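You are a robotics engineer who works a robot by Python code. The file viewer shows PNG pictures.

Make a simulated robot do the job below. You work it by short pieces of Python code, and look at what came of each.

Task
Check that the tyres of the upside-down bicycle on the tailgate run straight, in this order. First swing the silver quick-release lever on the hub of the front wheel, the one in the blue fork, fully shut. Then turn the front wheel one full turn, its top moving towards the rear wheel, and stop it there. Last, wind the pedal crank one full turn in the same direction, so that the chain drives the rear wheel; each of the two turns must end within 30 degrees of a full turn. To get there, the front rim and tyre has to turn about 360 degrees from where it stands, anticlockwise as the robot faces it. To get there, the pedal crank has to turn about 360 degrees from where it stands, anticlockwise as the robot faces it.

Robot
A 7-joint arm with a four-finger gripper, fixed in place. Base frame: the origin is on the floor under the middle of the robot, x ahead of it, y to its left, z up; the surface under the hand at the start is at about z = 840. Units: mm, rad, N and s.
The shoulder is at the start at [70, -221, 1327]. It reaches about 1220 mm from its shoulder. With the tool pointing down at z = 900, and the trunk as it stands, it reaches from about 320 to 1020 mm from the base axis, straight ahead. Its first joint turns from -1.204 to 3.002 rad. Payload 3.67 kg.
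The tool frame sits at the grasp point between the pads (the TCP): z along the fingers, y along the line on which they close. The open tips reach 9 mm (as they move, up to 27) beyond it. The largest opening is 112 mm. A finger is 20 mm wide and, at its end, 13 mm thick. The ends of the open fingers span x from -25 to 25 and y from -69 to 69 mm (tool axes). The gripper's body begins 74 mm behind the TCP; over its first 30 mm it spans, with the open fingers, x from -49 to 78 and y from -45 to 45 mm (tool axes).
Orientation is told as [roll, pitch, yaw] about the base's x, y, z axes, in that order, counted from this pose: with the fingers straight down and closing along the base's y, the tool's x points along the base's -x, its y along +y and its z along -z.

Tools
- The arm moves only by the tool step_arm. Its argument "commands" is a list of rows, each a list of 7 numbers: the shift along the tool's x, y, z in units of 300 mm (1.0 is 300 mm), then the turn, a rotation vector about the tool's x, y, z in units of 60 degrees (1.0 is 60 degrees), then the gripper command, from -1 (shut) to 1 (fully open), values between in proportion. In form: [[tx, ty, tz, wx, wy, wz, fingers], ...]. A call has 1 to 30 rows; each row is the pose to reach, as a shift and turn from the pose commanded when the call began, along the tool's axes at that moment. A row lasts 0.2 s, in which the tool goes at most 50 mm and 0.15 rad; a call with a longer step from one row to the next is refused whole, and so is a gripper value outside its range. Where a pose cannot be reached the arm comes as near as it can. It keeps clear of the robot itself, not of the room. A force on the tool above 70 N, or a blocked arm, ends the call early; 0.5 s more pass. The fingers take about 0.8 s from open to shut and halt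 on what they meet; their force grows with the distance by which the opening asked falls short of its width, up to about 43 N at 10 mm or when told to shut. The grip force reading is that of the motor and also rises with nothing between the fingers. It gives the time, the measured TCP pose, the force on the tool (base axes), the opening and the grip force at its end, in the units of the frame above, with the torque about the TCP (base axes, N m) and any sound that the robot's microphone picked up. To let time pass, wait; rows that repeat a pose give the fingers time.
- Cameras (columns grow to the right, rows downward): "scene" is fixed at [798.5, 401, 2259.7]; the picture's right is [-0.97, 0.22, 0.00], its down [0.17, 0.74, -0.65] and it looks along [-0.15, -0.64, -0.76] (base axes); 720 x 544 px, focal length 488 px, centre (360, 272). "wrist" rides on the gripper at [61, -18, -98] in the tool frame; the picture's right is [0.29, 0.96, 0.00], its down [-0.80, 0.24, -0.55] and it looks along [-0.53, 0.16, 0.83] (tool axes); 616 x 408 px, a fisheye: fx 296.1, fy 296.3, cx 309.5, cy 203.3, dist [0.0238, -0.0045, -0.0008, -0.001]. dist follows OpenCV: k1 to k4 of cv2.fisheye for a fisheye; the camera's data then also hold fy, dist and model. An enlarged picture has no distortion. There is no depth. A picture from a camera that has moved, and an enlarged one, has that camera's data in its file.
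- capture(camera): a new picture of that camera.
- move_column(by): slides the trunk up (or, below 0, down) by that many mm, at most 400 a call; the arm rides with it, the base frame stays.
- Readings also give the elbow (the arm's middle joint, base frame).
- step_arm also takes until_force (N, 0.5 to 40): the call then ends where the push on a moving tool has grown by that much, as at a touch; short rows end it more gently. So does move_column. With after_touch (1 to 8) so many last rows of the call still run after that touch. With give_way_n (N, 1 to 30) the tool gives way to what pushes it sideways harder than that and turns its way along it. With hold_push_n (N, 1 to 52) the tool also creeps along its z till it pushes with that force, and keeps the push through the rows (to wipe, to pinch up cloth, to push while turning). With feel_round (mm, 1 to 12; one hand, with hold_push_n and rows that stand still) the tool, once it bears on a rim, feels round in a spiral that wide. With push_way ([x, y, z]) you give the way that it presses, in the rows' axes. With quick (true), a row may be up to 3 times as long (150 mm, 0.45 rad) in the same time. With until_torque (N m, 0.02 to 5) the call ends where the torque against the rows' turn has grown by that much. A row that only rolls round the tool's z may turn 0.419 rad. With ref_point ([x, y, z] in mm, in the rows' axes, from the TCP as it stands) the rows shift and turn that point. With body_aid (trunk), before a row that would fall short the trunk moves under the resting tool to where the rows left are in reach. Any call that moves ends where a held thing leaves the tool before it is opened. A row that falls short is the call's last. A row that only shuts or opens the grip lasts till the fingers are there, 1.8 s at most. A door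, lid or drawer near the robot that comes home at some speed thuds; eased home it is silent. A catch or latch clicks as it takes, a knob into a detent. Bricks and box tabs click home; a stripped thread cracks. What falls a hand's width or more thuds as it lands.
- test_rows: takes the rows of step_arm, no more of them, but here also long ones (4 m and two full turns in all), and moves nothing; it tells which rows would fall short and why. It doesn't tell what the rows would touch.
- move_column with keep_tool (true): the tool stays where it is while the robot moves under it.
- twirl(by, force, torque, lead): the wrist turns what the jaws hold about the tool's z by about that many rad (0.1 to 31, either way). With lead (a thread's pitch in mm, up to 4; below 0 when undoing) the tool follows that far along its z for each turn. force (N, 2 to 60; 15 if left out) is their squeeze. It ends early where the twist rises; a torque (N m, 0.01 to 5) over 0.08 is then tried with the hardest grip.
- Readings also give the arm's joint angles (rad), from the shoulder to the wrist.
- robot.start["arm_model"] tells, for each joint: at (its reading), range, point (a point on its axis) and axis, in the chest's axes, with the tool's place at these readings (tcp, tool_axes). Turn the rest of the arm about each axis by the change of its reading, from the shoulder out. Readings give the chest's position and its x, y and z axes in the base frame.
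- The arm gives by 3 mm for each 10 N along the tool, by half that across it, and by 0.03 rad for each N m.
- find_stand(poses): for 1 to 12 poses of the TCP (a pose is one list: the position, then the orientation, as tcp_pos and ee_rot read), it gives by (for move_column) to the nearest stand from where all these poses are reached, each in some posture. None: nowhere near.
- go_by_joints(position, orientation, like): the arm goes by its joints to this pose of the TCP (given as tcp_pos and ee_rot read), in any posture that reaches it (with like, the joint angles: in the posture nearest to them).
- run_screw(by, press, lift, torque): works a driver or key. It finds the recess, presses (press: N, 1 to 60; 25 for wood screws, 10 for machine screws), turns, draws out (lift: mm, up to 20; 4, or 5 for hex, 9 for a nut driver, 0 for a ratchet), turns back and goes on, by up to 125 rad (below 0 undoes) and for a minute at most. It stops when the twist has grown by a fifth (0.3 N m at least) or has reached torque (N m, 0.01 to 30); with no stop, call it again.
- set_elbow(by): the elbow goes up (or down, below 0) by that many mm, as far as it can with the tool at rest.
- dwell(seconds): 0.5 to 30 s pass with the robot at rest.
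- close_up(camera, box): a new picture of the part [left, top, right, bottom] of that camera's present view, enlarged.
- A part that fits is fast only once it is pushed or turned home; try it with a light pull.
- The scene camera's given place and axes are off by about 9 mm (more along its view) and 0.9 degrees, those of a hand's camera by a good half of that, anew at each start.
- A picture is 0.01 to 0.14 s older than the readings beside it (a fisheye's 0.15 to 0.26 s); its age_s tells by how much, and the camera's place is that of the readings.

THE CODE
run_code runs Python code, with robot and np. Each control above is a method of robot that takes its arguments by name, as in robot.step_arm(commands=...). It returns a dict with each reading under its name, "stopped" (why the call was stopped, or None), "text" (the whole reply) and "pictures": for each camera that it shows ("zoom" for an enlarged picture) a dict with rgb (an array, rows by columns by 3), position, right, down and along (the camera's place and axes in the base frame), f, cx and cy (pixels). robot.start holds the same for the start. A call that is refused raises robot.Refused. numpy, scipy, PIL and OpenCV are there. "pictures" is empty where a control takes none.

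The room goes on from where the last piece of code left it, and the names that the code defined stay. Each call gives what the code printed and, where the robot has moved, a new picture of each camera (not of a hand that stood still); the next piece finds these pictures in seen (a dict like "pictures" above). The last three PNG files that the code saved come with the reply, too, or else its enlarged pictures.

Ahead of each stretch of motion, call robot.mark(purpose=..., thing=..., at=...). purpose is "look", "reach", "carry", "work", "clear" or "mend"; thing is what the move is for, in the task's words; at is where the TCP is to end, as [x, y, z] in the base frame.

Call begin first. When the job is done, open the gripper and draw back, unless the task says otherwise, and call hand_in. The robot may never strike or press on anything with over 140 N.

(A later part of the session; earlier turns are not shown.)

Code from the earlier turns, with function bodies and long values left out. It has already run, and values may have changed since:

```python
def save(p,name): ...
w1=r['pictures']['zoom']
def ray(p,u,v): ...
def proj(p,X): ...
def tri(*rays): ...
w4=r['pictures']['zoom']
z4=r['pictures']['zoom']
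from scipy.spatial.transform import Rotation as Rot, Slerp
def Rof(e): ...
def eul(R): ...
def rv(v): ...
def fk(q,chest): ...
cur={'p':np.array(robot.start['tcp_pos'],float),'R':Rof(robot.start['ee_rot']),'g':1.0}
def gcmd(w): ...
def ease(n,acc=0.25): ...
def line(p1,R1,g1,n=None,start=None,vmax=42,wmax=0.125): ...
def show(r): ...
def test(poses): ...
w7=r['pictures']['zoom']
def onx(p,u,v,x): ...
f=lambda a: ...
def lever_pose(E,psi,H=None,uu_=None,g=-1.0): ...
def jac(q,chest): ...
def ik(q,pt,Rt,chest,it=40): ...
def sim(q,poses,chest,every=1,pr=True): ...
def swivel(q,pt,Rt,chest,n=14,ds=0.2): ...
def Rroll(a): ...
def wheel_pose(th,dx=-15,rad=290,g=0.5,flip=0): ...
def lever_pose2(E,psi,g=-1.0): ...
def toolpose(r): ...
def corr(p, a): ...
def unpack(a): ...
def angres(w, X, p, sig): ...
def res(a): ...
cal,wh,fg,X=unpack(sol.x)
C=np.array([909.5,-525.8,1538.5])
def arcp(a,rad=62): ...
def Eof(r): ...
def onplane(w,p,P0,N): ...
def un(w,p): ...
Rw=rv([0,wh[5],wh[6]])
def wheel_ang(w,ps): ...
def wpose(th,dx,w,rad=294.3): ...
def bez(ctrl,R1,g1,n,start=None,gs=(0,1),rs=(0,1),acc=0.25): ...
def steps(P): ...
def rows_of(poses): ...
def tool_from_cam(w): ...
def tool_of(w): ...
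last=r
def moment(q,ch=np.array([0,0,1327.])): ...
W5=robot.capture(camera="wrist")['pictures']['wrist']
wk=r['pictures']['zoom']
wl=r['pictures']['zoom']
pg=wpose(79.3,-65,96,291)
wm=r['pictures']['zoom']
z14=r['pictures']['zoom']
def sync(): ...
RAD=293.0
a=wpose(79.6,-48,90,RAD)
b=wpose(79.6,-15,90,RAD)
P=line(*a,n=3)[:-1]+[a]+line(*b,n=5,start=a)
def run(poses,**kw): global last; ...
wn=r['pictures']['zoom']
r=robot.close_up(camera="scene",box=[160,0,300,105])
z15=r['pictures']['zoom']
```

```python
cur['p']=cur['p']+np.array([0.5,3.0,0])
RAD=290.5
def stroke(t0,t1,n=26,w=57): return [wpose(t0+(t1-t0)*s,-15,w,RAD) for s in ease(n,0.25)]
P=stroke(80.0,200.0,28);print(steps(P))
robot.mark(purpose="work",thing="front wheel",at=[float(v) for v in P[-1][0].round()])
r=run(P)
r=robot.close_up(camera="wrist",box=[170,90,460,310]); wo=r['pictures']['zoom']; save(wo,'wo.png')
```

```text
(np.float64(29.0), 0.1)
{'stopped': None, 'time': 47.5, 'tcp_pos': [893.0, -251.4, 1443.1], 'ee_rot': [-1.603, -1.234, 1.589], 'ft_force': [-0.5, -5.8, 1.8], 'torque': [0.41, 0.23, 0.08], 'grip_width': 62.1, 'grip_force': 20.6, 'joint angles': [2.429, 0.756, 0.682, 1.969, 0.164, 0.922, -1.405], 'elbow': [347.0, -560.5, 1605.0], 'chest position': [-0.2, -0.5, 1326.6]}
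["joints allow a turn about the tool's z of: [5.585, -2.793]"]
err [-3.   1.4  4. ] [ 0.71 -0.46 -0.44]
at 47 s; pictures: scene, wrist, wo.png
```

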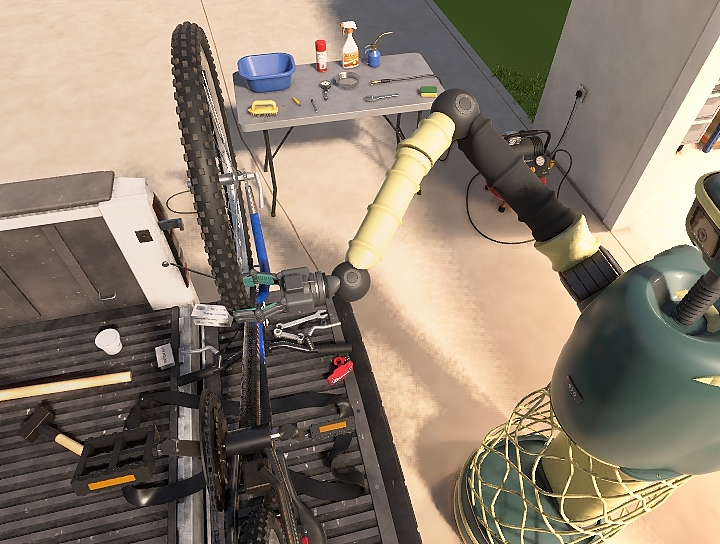

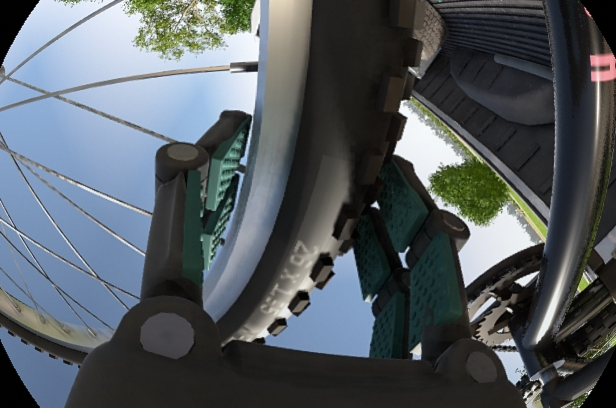

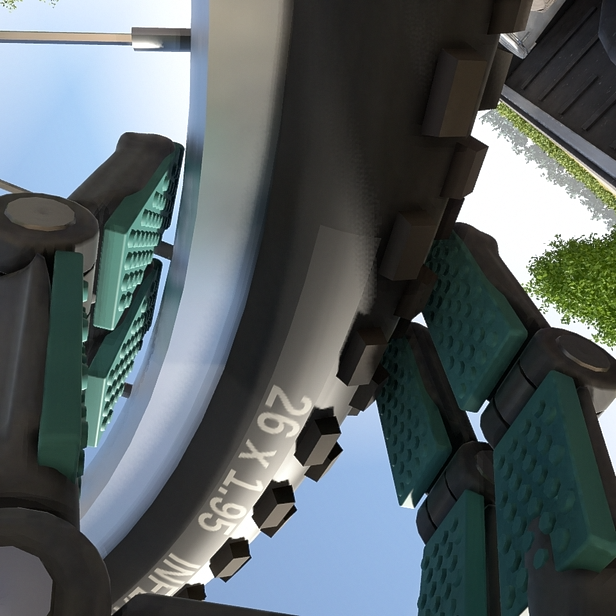

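```python
def go_back(t_from,t_to):
    rel=[wpose(t_from,-15,w,RAD) for w in (66,78,90)]
    out=[wpose(t_from,d,90,RAD) for d in (-22,-38,-58)]
    pg=wpose(t_to,-60,90,RAD+1)
    m1=wpose(t_from-25,-120,90,235)[0];m2=wpose(t_to+25,-120,90,235)[0]
    return rel+out,bez([m1,m2,pg[0]],pg[1],pg[2],19,start=out[-1],acc=0.2)
A,B=go_back(199.6,78.8);print(steps(A+B))
robot.mark(purpose="clear",thing="front wheel",at=[float(v) for v in A[-1][0].round()])
r=run(A)
if not r['stopped']:
    robot.mark(purpose="reach",thing="front wheel",at=[float(v) for v in B[-1][0].round()])
    r=run(B)
r=robot.close_up(camera="wrist",box=[170,40,460,290]); wp=r['pictures']['zoom']; save(wp,'wp.png')
print(tool_of(wp)[0])
for t in (58.5,68.5,78.5,88.5): print(t,[proj(corr(wp,cal),C+Rw@np.array([0,-np.cos(np.radians(t)),np.sin(np.radians(t))])*rr).round() for rr in (261,320)])
```

```text
(np.float64(34.6), 0.139)
{'stopped': None, 'time': 50.1, 'tcp_pos': [851.2, -250.0, 1443.2], 'ee_rot': [-1.573, -1.23, 1.569], 'ft_force': [-0.1, 0.7, 0.5], 'torque': [-0.01, 0.03, 0.01], 'grip_width': 89.4, 'grip_force': 0.0, 'joint angles': [2.492, 0.803, 0.661, 2.077, 0.182, 0.956, -1.431], 'elbow': [320.4, -579.7, 1609.2], 'chest position': [0.8, -1.1, 1325.8]}
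["joints allow a turn about the tool's z of: [5.585, -2.967]"]
err [-1.8  1.9  2.3] [0.07 0.11 0.03]
{'stopped': None, 'time': 55.1, 'tcp_pos': [847.5, -578.5, 1823.5], 'ee_rot': [1.569, 0.2, -1.581], 'ft_force': [0.2, 0.2, -0.2], 'torque': [-0.02, -0.02, 0.02], 'grip_width': 89.4, 'grip_force': 0.1, 'joint angles': [2.648, 1.042, 1.037, 1.351, 1.454, 0.59, -0.925], 'elbow': [223.8, -655.4, 1572.2], 'chest position': [0.8, -1.4, 1326.2]}
["joints allow a turn about the tool's z of: [3.84, -2.094]"]
err [-1.   3.7 -0.8] [ 0.26  0.25 -0.31]
[ 848.32223284 -578.69169597 1824.63952471]
58.5 [array([114., 477.]), array([235., 536.])]
68.5 [array([160., 399.]), array([302., 454.])]
78.5 [array([193., 290.]), array([364., 337.])]
88.5 [array([210., 137.]), array([419., 164.])]
at 55 s; pictures: scene, wrist, wp.png
```

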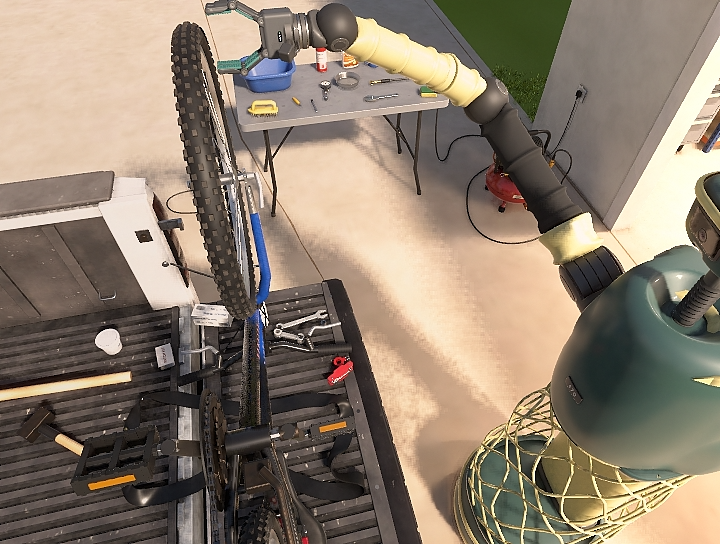

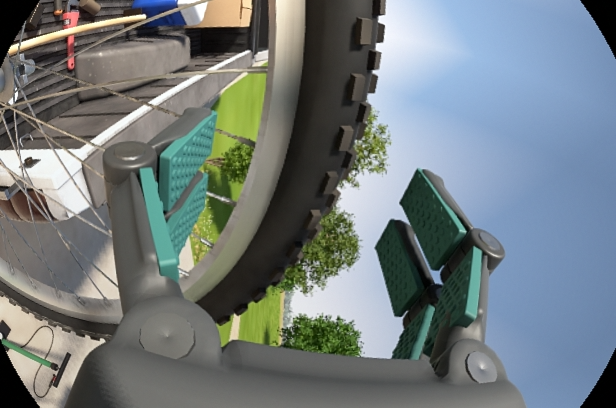

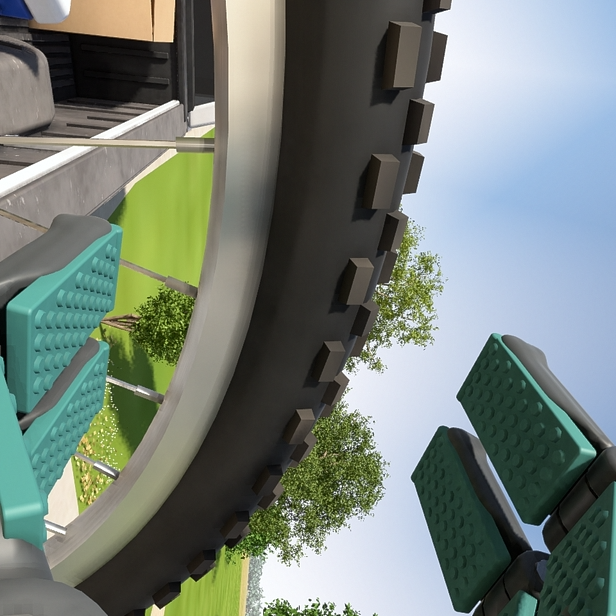

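```python
cur['p']=cur['p']+np.array([-0.5,3.0,0])
def grip_at(t):
    b=wpose(t,-15,90,RAD+0.5)
    a=wpose(t,-46,90,RAD+0.5)
    robot.mark(purpose="reach",thing="front wheel",at=[float(v) for v in b[0].round()])
    r=run(line(*a,n=2)+line(*b,n=4,start=a),until_force=5)
    if r['stopped']: return r
    return run([wpose(t,-15,w,RAD) for w in (76,66,57,57)])
r=grip_at(78.6)
def th_of(r):
    e=Rw.T@(np.array(r['tcp_pos'])-C);return round(np.degrees(np.arctan2(e[2],-e[1]))%360,1),round(np.hypot(e[1],e[2]),1)
print(th_of(r))
wq=robot.close_up(camera="wrist",box=[170,90,460,310])['pictures']['zoom']; save(wq,'wq.png')
if not r['stopped'] and 59<r['grip_width']<66 and np.linalg.norm(r['ft_force'])<10:
    P=stroke(78.6,198.3,28)
    robot.mark(purpose="work",thing="front wheel",at=[float(v) for v in P[-1][0].round()])
    r=run(P);print(th_of(r))
    wr=robot.close_up(camera="wrist",box=[170,90,460,310])['pictures']['zoom']; save(wr,'wr.png')
```

```text
{'stopped': None, 'time': 57.5, 'tcp_pos': [893.6, -584.8, 1824.8], 'ee_rot': [1.569, 0.2, -1.581], 'ft_force': [0.6, 0.7, 0.2], 'torque': [-0.02, 0.03, -0.01], 'grip_width': 89.4, 'grip_force': 0.1, 'joint angles': [2.571, 0.974, 1.051, 1.225, 1.531, 0.538, -0.998], 'elbow': [254.9, -632.2, 1585.9], 'chest position': [0.8, -1.4, 1326.1]}
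["joints allow a turn about the tool's z of: [4.014, -1.92]"]
err [ 0.1 -1.6  1.1] [ 0.06  0.25 -0.31]
{'stopped': None, 'time': 59.0, 'tcp_pos': [893.9, -585.2, 1821.7], 'ee_rot': [1.565, 0.202, -1.579], 'ft_force': [-2.4, 1.6, -0.5], 'torque': [-0.05, 0.07, 0.2], 'grip_width': 61.8, 'grip_force': 22.0, 'joint angles': [2.571, 0.976, 1.051, 1.229, 1.532, 0.541, -0.998], 'elbow': [258.6, -634.6, 1583.0], 'chest position': [0.9, -1.5, 1326.1]}
['mean force: [-1.99, 0.86, -0.53]', "joints allow a turn about the tool's z of: [4.014, -1.92]"]
err [ 0.4 -2.  -1.5] [ 0.18  0.48 -0.15]
(np.float64(78.1), np.float64(289.4))
{'stopped': None, 'time': 65.0, 'tcp_pos': [894.4, -250.3, 1450.6], 'ee_rot': [-1.599, -1.252, 1.592], 'ft_force': [-3.3, -0.8, -1.2], 'torque': [0.05, -0.43, -0.49], 'grip_width': 61.8, 'grip_force': 23.2, 'joint angles': [2.492, 0.705, 0.602, 1.967, 0.162, 0.897, -1.306], 'elbow': [340.3, -543.4, 1636.2], 'chest position': [-0.9, -0.6, 1326.6]}
["joints allow a turn about the tool's z of: [5.585, -2.618]"]
err [-1.6 -0.4  3.4] [ 0.04 -0.36 -0.06]
(np.float64(197.7), np.float64(289.1))
at 65 s; pictures: scene, wrist, wq.png, wr.png
```

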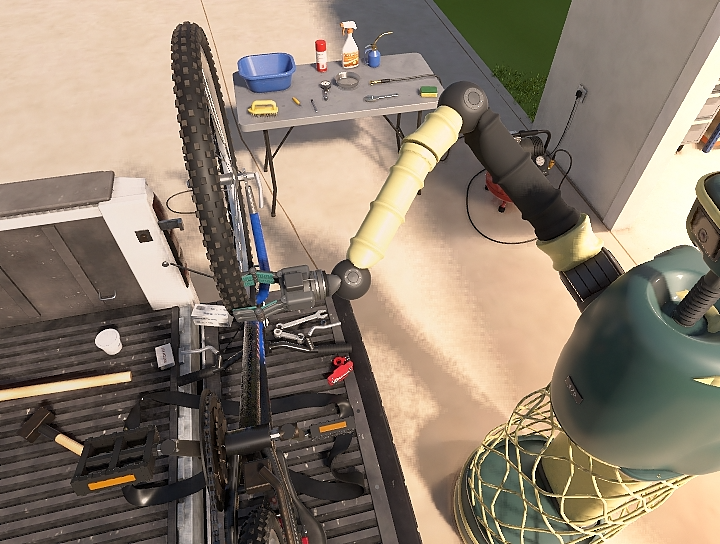

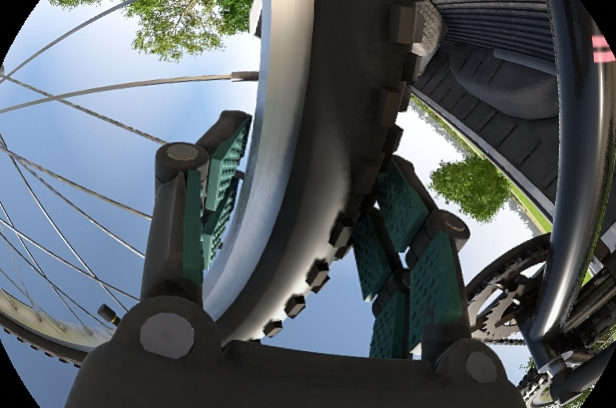

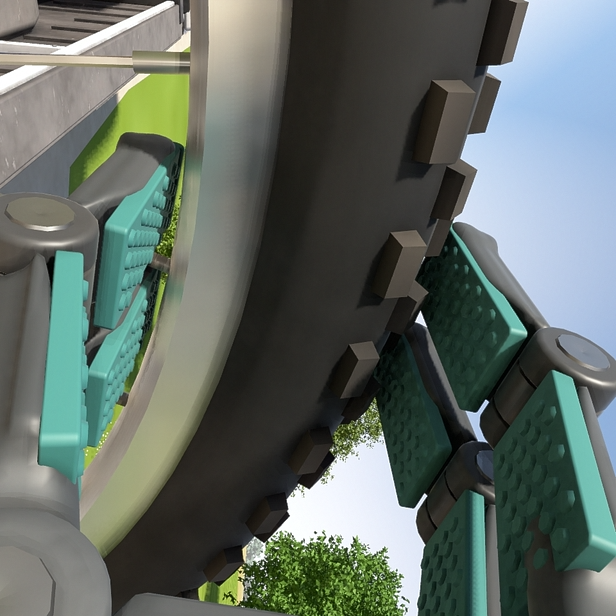

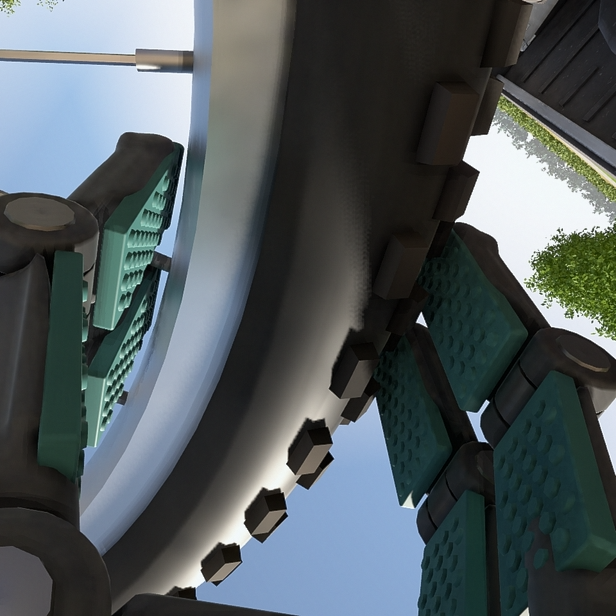

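```python
Wv=robot.capture(camera="wrist")['pictures']['wrist'];print('valve',wheel_ang(Wv,[(103,311),(117,322)]))
A,B=go_back(198.1,77.2);print(steps(A+B))
robot.mark(purpose="clear",thing="front wheel",at=[float(v) for v in A[-1][0].round()])
r=run(A)
if not r['stopped']:
    robot.mark(purpose="reach",thing="front wheel",at=[float(v) for v in B[-1][0].round()])
    r=run(B)
r=robot.close_up(camera="wrist",box=[170,40,460,290]); wp=r['pictures']['zoom']; save(wp,'wp.png')
print(tool_of(wp)[0],th_of(last))
for t in (57,67,77,87): print(t,[proj(corr(wp,cal),C+Rw@np.array([0,-np.cos(np.radians(t)),np.sin(np.radians(t))])*rr).round() for rr in (261,320)])
```

```text
valve [[152.8 227.8]
 [152.9 243.6]]
(np.float64(34.6), 0.139)
{'stopped': None, 'time': 67.9, 'tcp_pos': [852.3, -250.4, 1449.2], 'ee_rot': [-1.573, -1.257, 1.57], 'ft_force': [0.0, 0.9, 0.2], 'torque': [-0.05, -0.01, 0.04], 'grip_width': 89.7, 'grip_force': 0.1, 'joint angles': [2.552, 0.745, 0.581, 2.07, 0.178, 0.937, -1.323], 'elbow': [315.8, -561.4, 1638.7], 'chest position': [0.9, -0.1, 1326.1]}
["joints allow a turn about the tool's z of: [5.585, -2.793]"]
err [-0.7 -1.   1.1] [0.12 0.11 0.09]
{'stopped': None, 'time': 72.8, 'tcp_pos': [850.2, -591.3, 1822.5], 'ee_rot': [1.574, 0.22, -1.574], 'ft_force': [-1.3, -0.1, 0.0], 'torque': [0.03, 0.02, -0.01], 'grip_width': 89.7, 'grip_force': 0.1, 'joint angles': [2.63, 1.047, 1.052, 1.326, 1.485, 0.579, -0.951], 'elbow': [227.6, -655.6, 1570.0], 'chest position': [0.9, 0.0, 1325.7]}
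["joints allow a turn about the tool's z of: [3.84, -1.92]"]
err [ 1.7 -1.2 -0.1] [-0.2  -0.03  0.03]
[ 851.06524866 -590.92201327 1822.58277853] (np.float64(77.0), np.float64(291.7))
57 [array([110., 474.]), array([234., 535.])]
67 [array([157., 393.]), array([303., 451.])]
77 [array([192., 280.]), array([367., 330.])]
87 [array([210., 120.]), array([425., 149.])]
at 73 s; pictures: scene, wrist, wp.png
```

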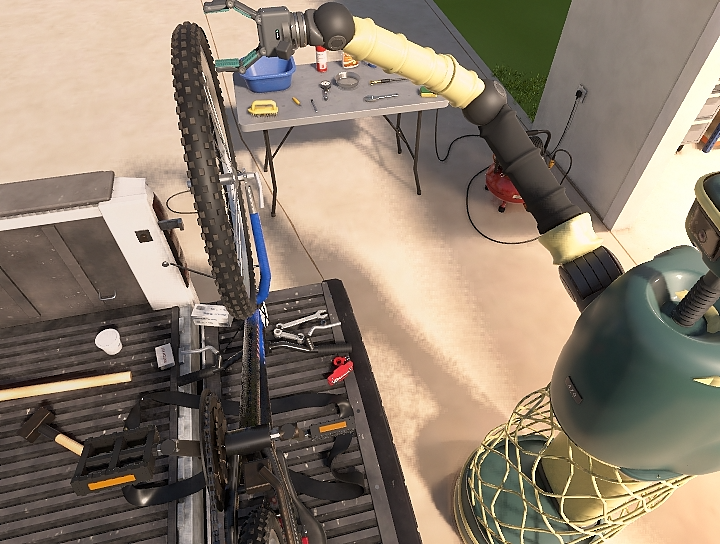

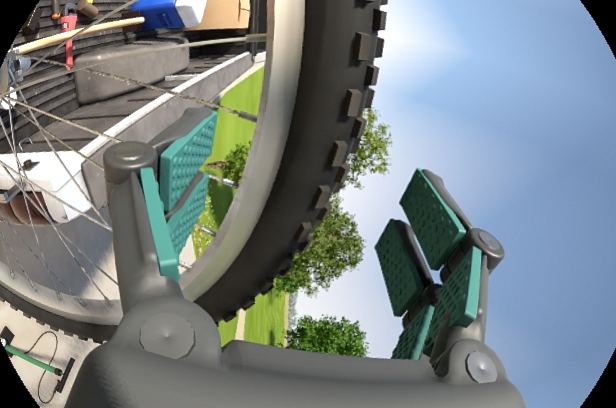

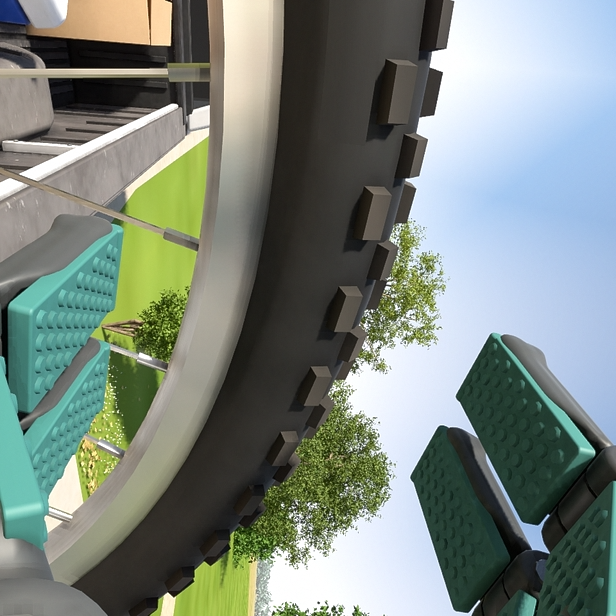

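```python
aa=wheel_ang(wp,[(210,72),(199,246),(168,369),(124,454)]);print(aa.T)
sp=np.mean(aa[:,0]-np.array([10,0,-10,-20]));print(sp)
valve=155+(sp-80);print('valve',valve,'left',270-valve)
tg=sp+0.3
r=grip_at(tg);t0=th_of(r)[0];print(t0)
wq=robot.close_up(camera="wrist",box=[170,90,460,310])['pictures']['zoom']; save(wq,'wq.png')
if not r['stopped'] and 59<r['grip_width']<66 and np.linalg.norm(r['ft_force'])<10:
    P=stroke(tg,tg+270-valve,28)
    robot.mark(purpose="work",thing="front wheel",at=[float(v) for v in P[-1][0].round()])
    r=run(P);print(th_of(r));t_end=tg+270-valve
    wr=robot.close_up(camera="wrist",box=[170,90,460,310])['pictures']['zoom']; save(wr,'wr.png')
    ws=robot.close_up(camera="wrist",box=[440,200,616,400])['pictures']['zoom']; save(ws,'ws.png')
```

```text
[[ 89.4  79.5  69.6  60. ]
 [261.  261.3 261.4 260.8]]
79.625
valve 154.625 left 115.375
{'stopped': "stopped in row 6: the force on the tool changed by as much as was asked; the commanded pose now lies on the row's line, as far along as the tool got", 'time': 75.6, 'tcp_pos': [891.4, -579.5, 1825.9], 'ee_rot': [1.57, 0.179, -1.572], 'ft_force': [-1.3, -0.7, -0.6], 'torque': [0.0, 0.01, 0.0], 'grip_width': 89.7, 'grip_force': 0.7, 'joint angles': [2.569, 0.972, 1.059, 1.23, 1.529, 0.541, -1.014], 'elbow': [260.3, -635.0, 1587.3], 'chest position': [0.8, 0.0, 1325.7]}
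["joints allow a turn about the tool's z of: [4.014, -1.92]", "stopped in row 6: the force on the tool changed by as much as was asked; the commanded pose now lies on the row's line, as far along as the tool got"]
err [-2.1 -2.9  0.9] [0.18 0.2  0.19]
79.4
at 76 s; pictures: scene, wrist, wq.png
```

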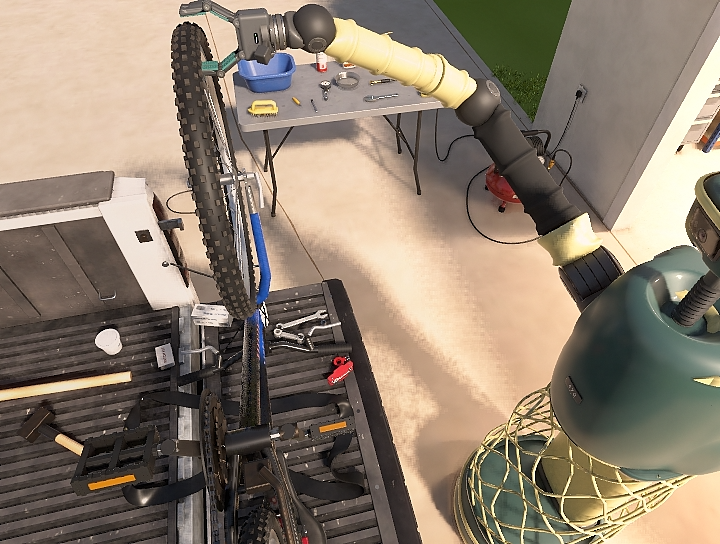

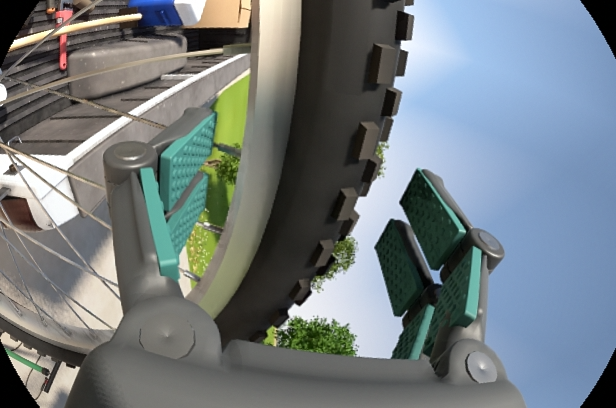

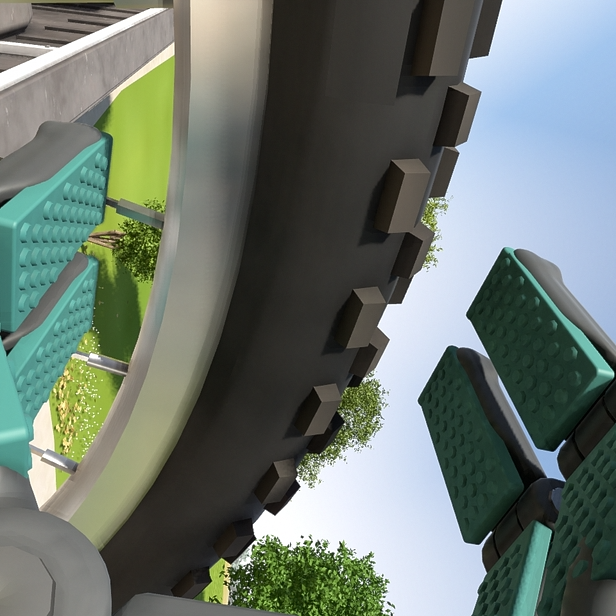

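```python
p_,R_=tool_of(wq);print(p_)
for p in [(163,220),(108,203)]:
    X=onplane(wq,p,C,Rw[:,0]);print((R_.T@(X-p_)).round(1),wheel_ang(wq,[p]))
for nm,w,p in [('first grip',wn,(172,252)),('second',wr,(169,265))]:
    pp,RR=tool_of(w);X=onplane(w,p,C,Rw[:,0]);print(nm,(RR.T@(X-pp)).round(1))
print(wheel_ang(wq,[(163,220),(127,370),(76,468)]).T)
```

```text
[ 892.03738203 -579.05966402 1827.06267801]
[  8.9 -30.9  16.6] [[ 81.5 262.7]]
[  9.5 -43.2  16.7] [[ 81.7 250.5]]
first grip [  2.5 -27.5  14.8]
second [ -2.1 -27.8  16.6]
[[ 81.5  71.6  62. ]
 [262.7 263.  262.9]]
at 76 s; pictures: none, as the robot has not moved
```

```python
tg=82.0
b=wpose(tg,-15,90,RAD+0.5)
robot.mark(purpose="mend",thing="front wheel",at=[float(v) for v in b[0].round()])
r=run([wpose(80.2,-23,90,RAD+0.5),wpose(tg,-24,90,RAD+0.5),wpose(tg,-20,90,RAD+0.5),b],until_force=5)
if not r['stopped']:
    r=run([wpose(tg,-15,w,RAD) for w in (76,66,57,57)])
print(th_of(r))
wq=robot.close_up(camera="wrist",box=[170,90,460,310])['pictures']['zoom']; save(wq,'wq.png')
```

```text
{'stopped': None, 'time': 77.1, 'tcp_pos': [892.4, -565.2, 1826.7], 'ee_rot': [1.58, 0.141, -1.579], 'ft_force': [0.1, 0.4, 1.1], 'torque': [-0.01, 0.01, 0.03], 'grip_width': 89.7, 'grip_force': 0.0, 'joint angles': [2.58, 0.963, 1.04, 1.257, 1.468, 0.532, -0.977], 'elbow': [258.8, -629.8, 1588.3], 'chest position': [0.7, 0.0, 1325.7]}
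["joints allow a turn about the tool's z of: [4.014, -1.92]"]
err [-1.2  1.   0.1] [ 0.08 -0.37 -0.29]
{'stopped': None, 'time': 79.4, 'tcp_pos': [894.5, -563.0, 1825.4], 'ee_rot': [1.576, 0.135, -1.581], 'ft_force': [-0.9, 0.8, -2.3], 'torque': [-0.08, -0.39, -0.1], 'grip_width': 62.0, 'grip_force': 20.8, 'joint angles': [2.581, 0.962, 1.038, 1.257, 1.466, 0.536, -0.977], 'elbow': [258.2, -632.2, 1593.3], 'chest position': [1.2, -0.4, 1325.6]}
['mean force: [-1.21, 0.53, -0.28]', "joints allow a turn about the tool's z of: [4.014, -1.92]"]
err [ 0.9  3.2 -0.7] [-0.27 -0.14 -0.37]
(np.float64(82.6), np.float64(289.3))
at 79 s; pictures: scene, wrist, wq.png
```

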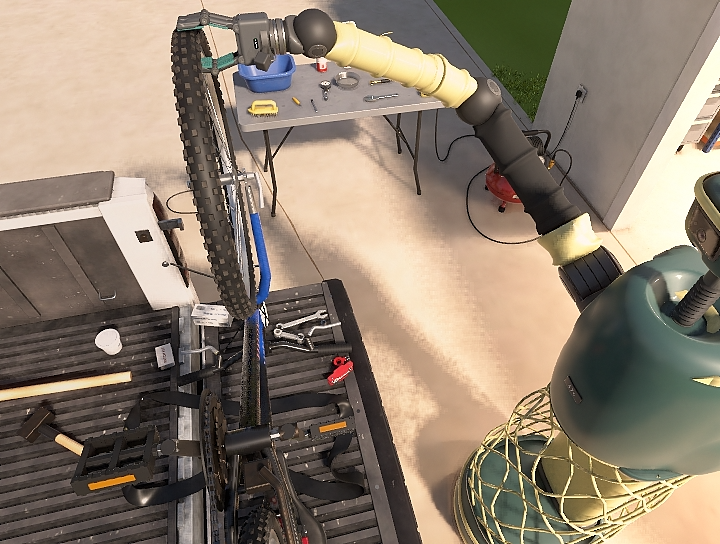

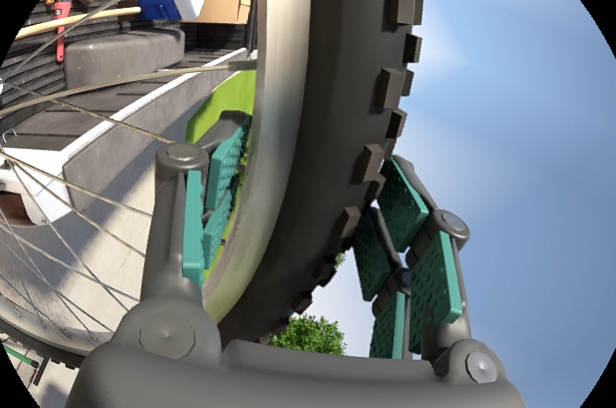

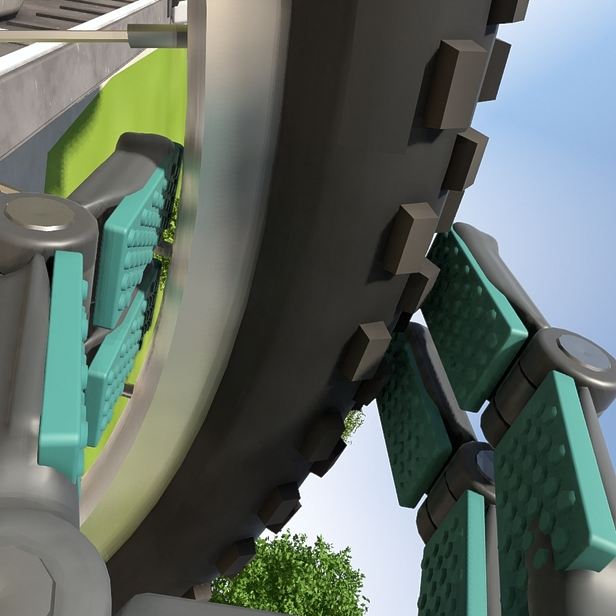

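```python
t_end=195.8
P=stroke(82.3,t_end,28)
robot.mark(purpose="work",thing="front wheel",at=[float(v) for v in P[-1][0].round()])
r=run(P);print(th_of(r))
wr=robot.close_up(camera="wrist",box=[170,90,460,310])['pictures']['zoom']; save(wr,'wr.png')
ws=robot.close_up(camera="wrist",box=[440,200,600,390])['pictures']['zoom']; save(ws,'ws.png')
z16=robot.close_up(camera="scene",box=[255,390,375,480])['pictures']['zoom']; save(z16,'z16.png')
```

```text
{'stopped': None, 'time': 85.3, 'tcp_pos': [896.0, -246.3, 1462.5], 'ee_rot': [-1.601, -1.304, 1.586], 'ft_force': [-3.5, -6.8, 0.8], 'torque': [0.43, 0.11, 0.11], 'grip_width': 62.0, 'grip_force': 19.7, 'joint angles': [2.505, 0.695, 0.613, 1.958, 0.197, 0.894, -1.276], 'elbow': [340.2, -537.0, 1637.8], 'chest position': [-0.6, -1.4, 1325.9]}
["joints allow a turn about the tool's z of: [5.585, -2.618]"]
err [ 0.  -0.1  3.1] [ 0.52 -0.31 -0.54]
(np.float64(195.2), np.float64(289.6))
at 85 s; pictures: scene, wrist, wr.png, ws.png, z16.png
```

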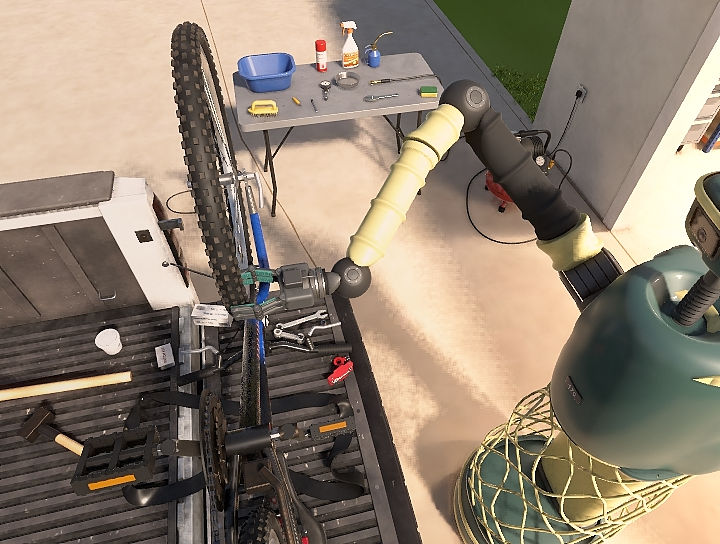

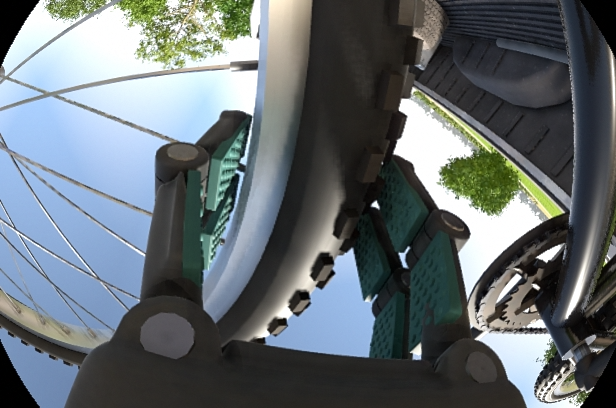

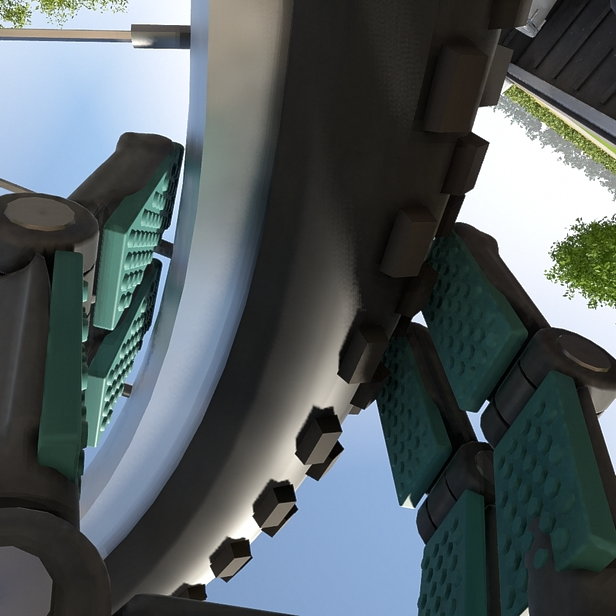

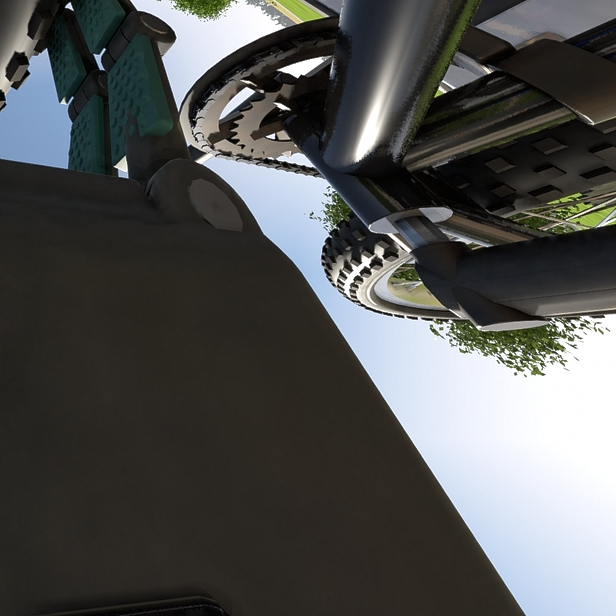

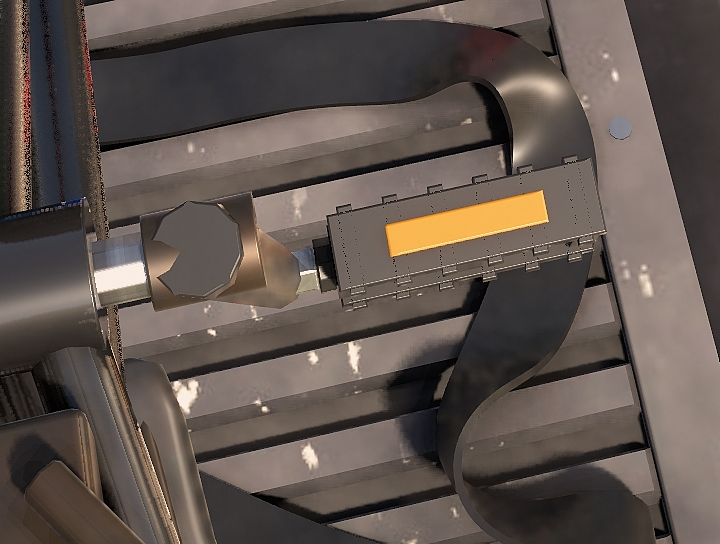

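```python
def tric(*obs): return tri(*[ray(corr(w,cal),*p) for w,p in obs])
cs=[tric((z4,(327,214)),(w4,(212,467))),tric((z4,(341,293)),(w4,(295,472))),tric((z4,(594,158)),(w4,(290,170))),tric((z4,(606,222)),(w4,(373,192)))]
for c_ in cs: print(c_)
xo=0.5*(cs[2][0][0]+cs[3][0][0])
lo=[onplane(w4,p,np.array([xo,0,0]),np.array([1.,0,0])) for p in [(232,90),(305,103)]];print(np.round(lo,1))
ctr=(cs[2][0]+cs[3][0]+lo[0]+lo[1])/4;up=(cs[2][0]+cs[3][0]-lo[0]-lo[1])/2;print('outer end centre',ctr.round(1),up.round(1),np.degrees(np.arctan2(up[1],up[2])))
print('BB cap',tric((z4,(92,276)),(w7,(287,309)),(ws,(412,220))))
print('BB cap ww',tric((w1,(316,392)),(w7,(287,309)),(ws,(412,220))))
print('crank hub outer',tric((w7,(377,317)),(ws,(512,326)),(z4,(262,247))))
print('refl',tric((z4,(468,223)),(w4,(293,333))))
```

```text
(array([8.0880e+02, 1.1000e+00, 1.3256e+03]), [2.2, 2.2])
(array([ 808.2,   25.2, 1317. ]), [1.5, 1.5])
(array([7.1940e+02, 3.0000e-01, 1.3221e+03]), [2.4, 2.4])
(array([ 719.7,   22.9, 1321.1]), [1.6, 1.6])
[[ 7.1960e+02 -2.0700e+01  1.2686e+03]
 [ 7.1960e+02  1.1000e+00  1.2589e+03]]
outer end centre [7.1960e+02 9.0000e-01 1.2927e+03] [ 0.  21.4 57.9] 20.281001216994134
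BB cap (array([ 875.3,   60.2, 1451.7]), [2.6, 2.0, 1.0])
BB cap ww (array([ 876.1,   55.6, 1452.7]), [3.0, 1.6, 2.3])
crank hub outer (array([ 829.5,   62.2, 1453.3]), [3.6, 1.0, 4.5])
refl (array([ 764.1,   13. , 1321.5]), [1.9, 1.9])
at 85 s; pictures: none, as the robot has not moved
```

```python
BB=np.array([0,60,1452.]);PED=np.array([720,1,1293.])
Rp=Rroll(-20)
rel=[wpose(195.5,-15,w,RAD-0.5) for w in (63,66,72,82,90)]
out=[wpose(195.5,d,90,RAD) for d in (-22,-40,-66)]
pgp=np.array([668,1,1293.])
B=bez([[700,-246,1450],[625,-110,1335],pgp],Rp,gcmd(70),16,start=out[-1],gs=(0.3,1),acc=0.2)
print(steps(rel+out+B))
for p,R,g in B: print(p.round(),end=' ')
robot.mark(purpose="clear",thing="front wheel",at=[float(v) for v in out[-1][0].round()])
r=run(rel+out)
Wr=robot.capture(camera="wrist")['pictures']['wrist']
if not r['stopped']:
    robot.mark(purpose="reach",thing="pedal crank",at=[float(v) for v in pgp])
    r=run(B)
wt=robot.close_up(camera="wrist",box=[210,90,420,330])['pictures']['zoom']; save(wt,'wt.png')
z17=robot.close_up(camera="scene",box=[255,370,415,490])['pictures']['zoom']; save(z17,'z17.png')
print(tool_of(wt)[0],proj(corr(wt,cal),PED),proj(corr(wt,cal),[830,60,1452]))
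```

```text
(np.float64(31.2), 0.006)
[ 840. -246. 1460.] [ 826. -245. 1459.] [ 802. -241. 1454.] [ 773. -233. 1446.] [ 747. -221. 1434.] [ 724. -205. 1421.] [ 704. -187. 1406.] [ 687. -166. 1390.] [ 674. -143. 1373.] [ 664. -118. 1357.] [ 658.  -92. 1340.] [ 656.  -65. 1324.] [ 658.  -38. 1310.] [ 662.  -16. 1300.] [ 666.   -3. 1295.] [6.680e+02 1.000e+00 1.293e+03] {'stopped': None, 'time': 88.5, 'tcp_pos': [845.5, -248.2, 1458.7], 'ee_rot': [-1.602, -1.302, 1.593], 'ft_force': [0.1, 0.5, -0.1], 'torque': [0.0, -0.04, 0.04], 'grip_width': 90.0, 'grip_force': 0.0, 'joint angles': [2.569, 0.747, 0.585, 2.08, 0.192, 0.944, -1.286], 'elbow': [311.5, -558.8, 1639.9], 'chest position': [-0.2, -1.1, 1325.5]}
["joints allow a turn about the tool's z of: [5.585, -2.793]"]
err [ 0.6 -2.6 -2. ] [ 0.1  -0.32 -0.2 ]
{'stopped': None, 'time': 93.0, 'tcp_pos': [672.0, 0.1, 1288.9], 'ee_rot': [-1.579, -1.223, 1.575], 'ft_force': [-0.1, 0.3, 0.4], 'torque': [-0.02, 0.03, -0.01], 'grip_width': 70.2, 'grip_force': 0.0, 'joint angles': [2.267, 0.271, 0.812, 2.379, 0.333, 1.703, -1.098], 'elbow': [475.2, -334.4, 1634.5], 'chest position': [0.2, -0.0, 1326.3]}
["joints allow a turn about the tool's z of: [6.109, -1.571]"]
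err [ 4.  -0.9 -4.1] [ 0.07 -0.16 -0.2 ]
[ 6.71963401e+02 -3.88858918e-01  1.29111959e+03] [283.13808544 192.56246329] [192.30872856 394.39592227]
at 93 s; pictures: scene, wrist, wt.png, z17.png
```

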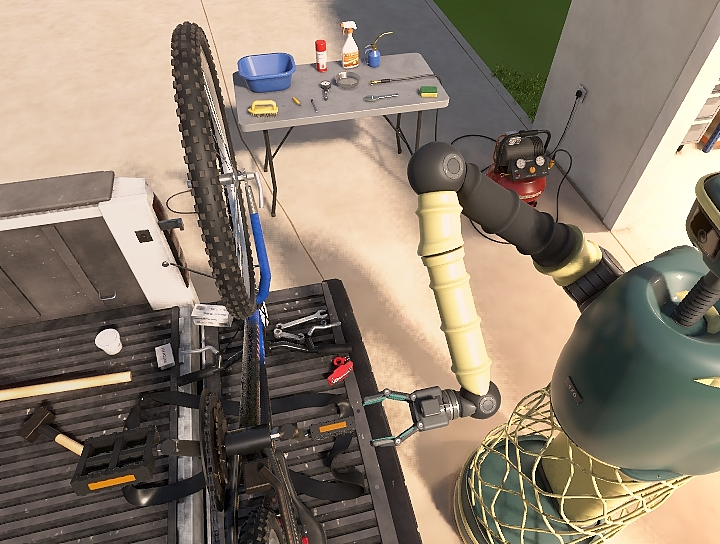

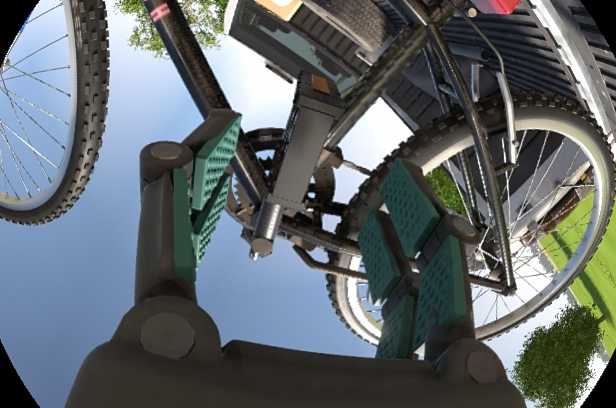

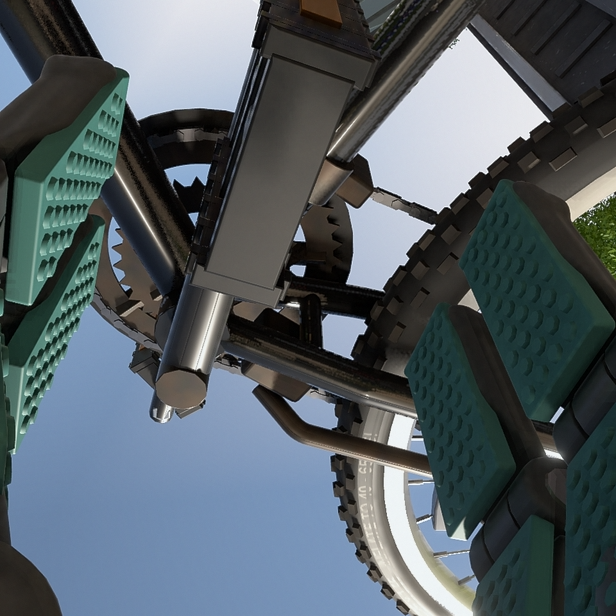

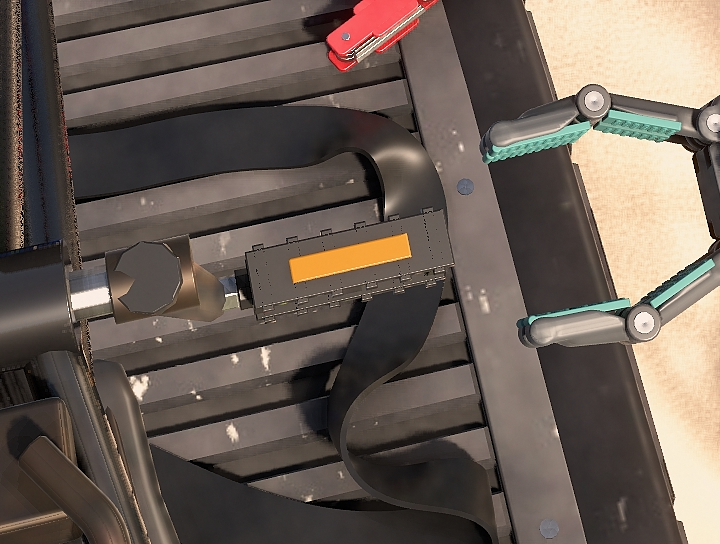

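```python
c4=[tric((wt,(193,283)),(z4,(594,158)),(w4,(290,170))),tric((wt,(277,307)),(z4,(606,222)),(w4,(373,192))),tric((wt,(266,24)),(w4,(232,90))),tric((wt,(375,60)),(w4,(305,103)))]
for c_ in c4: print(c_)
print('centre',np.mean([c_[0] for c_ in c4],axis=0))
cc=[onplane(wt,p,np.array([720.,0,0]),np.array([1.,0,0])) for p in [(193,283),(277,307),(266,24),(375,60)]];print(np.round(cc,1),np.mean(cc,axis=0))
print('hub',tric((wt,(181,389)),(w7,(377,317)),(ws,(512,326))),tric((wt,(181,389)),(w7,(377,317)),(ws,(512,326)),(z4,(262,247))))
wu=robot.close_up(camera="wrist",box=[5,5,120,225])['pictures']['zoom']; save(wu,'wu.png')
z18=robot.close_up(camera="scene",box=[190,120,310,210])['pictures']['zoom']; save(z18,'z18.png')
def cpose(a,x=736,w=10,bb=None,rad=170):
    t=np.radians(a);return (np.array([x,BB[1]-rad*np.cos(t),BB[2]+rad*np.sin(t)]),Rp,gcmd(w))
test([cpose(-69.6,w=70)]+[cpose(a) for a in np.arange(-69.6+15,291,15)]);
```

```text
(array([ 7.1900e+02, -4.0000e-01,  1.3255e+03]), [2.5, 3.7, 1.6])
(array([ 720.1,   21.6, 1320.5]), [2.4, 2.6, 1.2])
(array([ 720.7,  -22.4, 1264.8]), [1.7, 1.7])
(array([ 7.204e+02, -1.000e-01,  1.257e+03]), [1.4, 1.4])
centre [ 7.20050e+02 -3.25000e-01  1.29195e+03]
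[[ 720.    -2.5 1327.1]
 [ 720.    19.1 1320.3]
 [ 720.   -24.2 1264.7]
 [ 720.    -1.6 1256.9]] [ 720.           -2.28793197 1292.25215779]
hub (array([ 830. ,   54.5, 1453.4]), [1.1, 1.6, 1.0]) (array([ 829.3,   58.1, 1452.7]), [4.5, 2.5, 0.8, 6.6])
every row is in reach
at 93 s; pictures: scene, wrist, wu.png, z18.png
```

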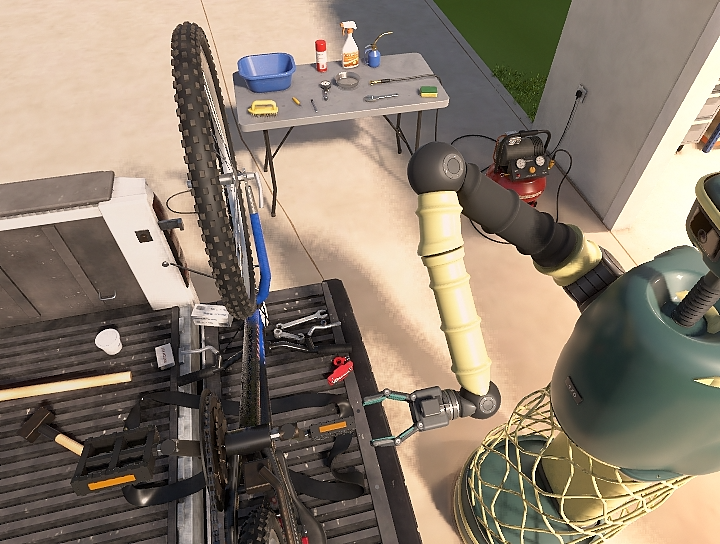

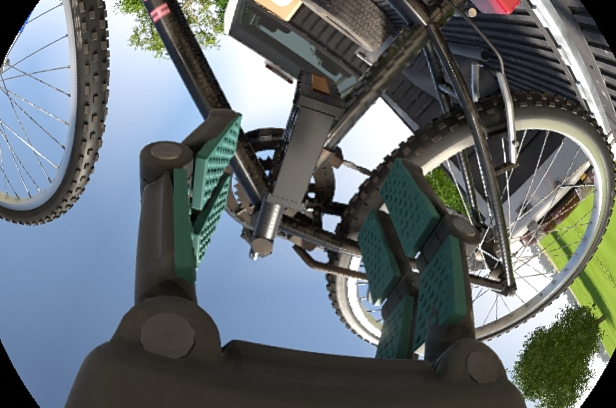

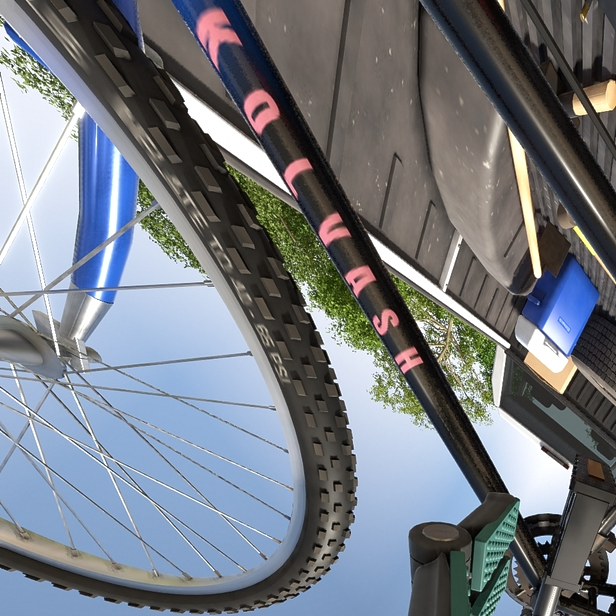

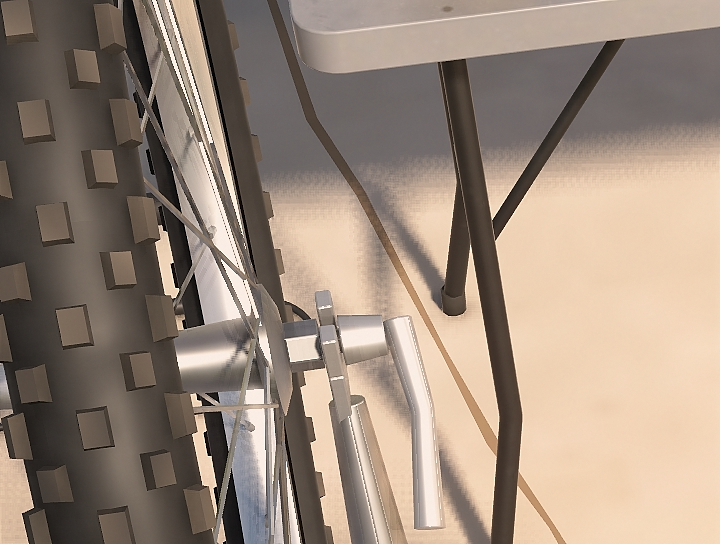

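```python
sync()
BB=np.array([0,55.5,1453.]);a0=-70.5
g=cpose(a0,w=50,rad=170.5)
robot.mark(purpose="reach",thing="pedal crank",at=[float(v) for v in g[0].round()])
P=line(*g,n=4)+[cpose(a0,w=w,rad=170.5) for w in (36,24,16,16)]
r=run(P)
def cth(r):
    e=np.array(r['tcp_pos'])-BB;return round(np.degrees(np.arctan2(e[2],-e[1])),1),round(np.hypot(e[1],e[2]),1)
print(cth(r))
wv=robot.close_up(camera="wrist",box=[210,90,420,330])['pictures']['zoom']; save(wv,'wv.png')
if not r['stopped'] and 20<r['grip_width']<32 and np.linalg.norm(r['ft_force'])<10:
    robot.mark(purpose="work",thing="pedal crank",at=[float(v) for v in g[0].round()])
    r=run([cpose(a0+20*s,w=16,rad=170.5) for s in ease(8,0.35)]);print(cth(r))
    ww=robot.close_up(camera="wrist",box=[210,90,420,330])['pictures']['zoom']; save(ww,'ww.png')
    z19=robot.close_up(camera="scene",box=[60,350,400,544])['pictures']['zoom']; save(z19,'z19.png')
```

```text
sync [ 6.7200e+02 -4.0000e-01  1.2911e+03] [6.7200e+02 1.0000e-01 1.2889e+03] was [6.680e+02 1.000e+00 1.293e+03] [-0.2  -0.3  -0.41]
{'stopped': None, 'time': 95.7, 'tcp_pos': [734.2, 0.4, 1293.0], 'ee_rot': [-1.56, -1.22, 1.562], 'ft_force': [-0.4, 0.9, 0.3], 'torque': [0.0, 0.28, -0.22], 'grip_width': 26.0, 'grip_force': 43.2, 'joint angles': [2.258, 0.29, 0.785, 2.255, 0.298, 1.567, -1.134], 'elbow': [477.7, -343.1, 1629.0], 'chest position': [0.0, 0.1, 1326.0]}
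['mean force: [-0.57, 0.66, 0.75]', "joints allow a turn about the tool's z of: [5.934, -1.571]"]
err [-1.8  1.8  0.7] [-0.1   0.21  0.08]
(np.float64(-71.0), np.float64(169.2))
{'stopped': None, 'time': 97.7, 'tcp_pos': [733.8, -53.0, 1323.0], 'ee_rot': [-1.553, -1.221, 1.558], 'ft_force': [0.0, -3.0, -4.7], 'torque': [0.04, -0.21, 0.41], 'grip_width': 26.0, 'grip_force': 43.0, 'joint angles': [2.34, 0.405, 0.735, 2.309, 0.262, 1.485, -1.159], 'elbow': [440.1, -401.5, 1645.6], 'chest position': [-0.3, -1.3, 1327.2]}
["joints allow a turn about the tool's z of: [5.76, -1.92]"]
err [-2.2 -0.   1.6] [-0.04  0.35  0.22]
(np.float64(-50.2), np.float64(169.3))
at 98 s; pictures: scene, wrist, wv.png, ww.png, z19.png
```

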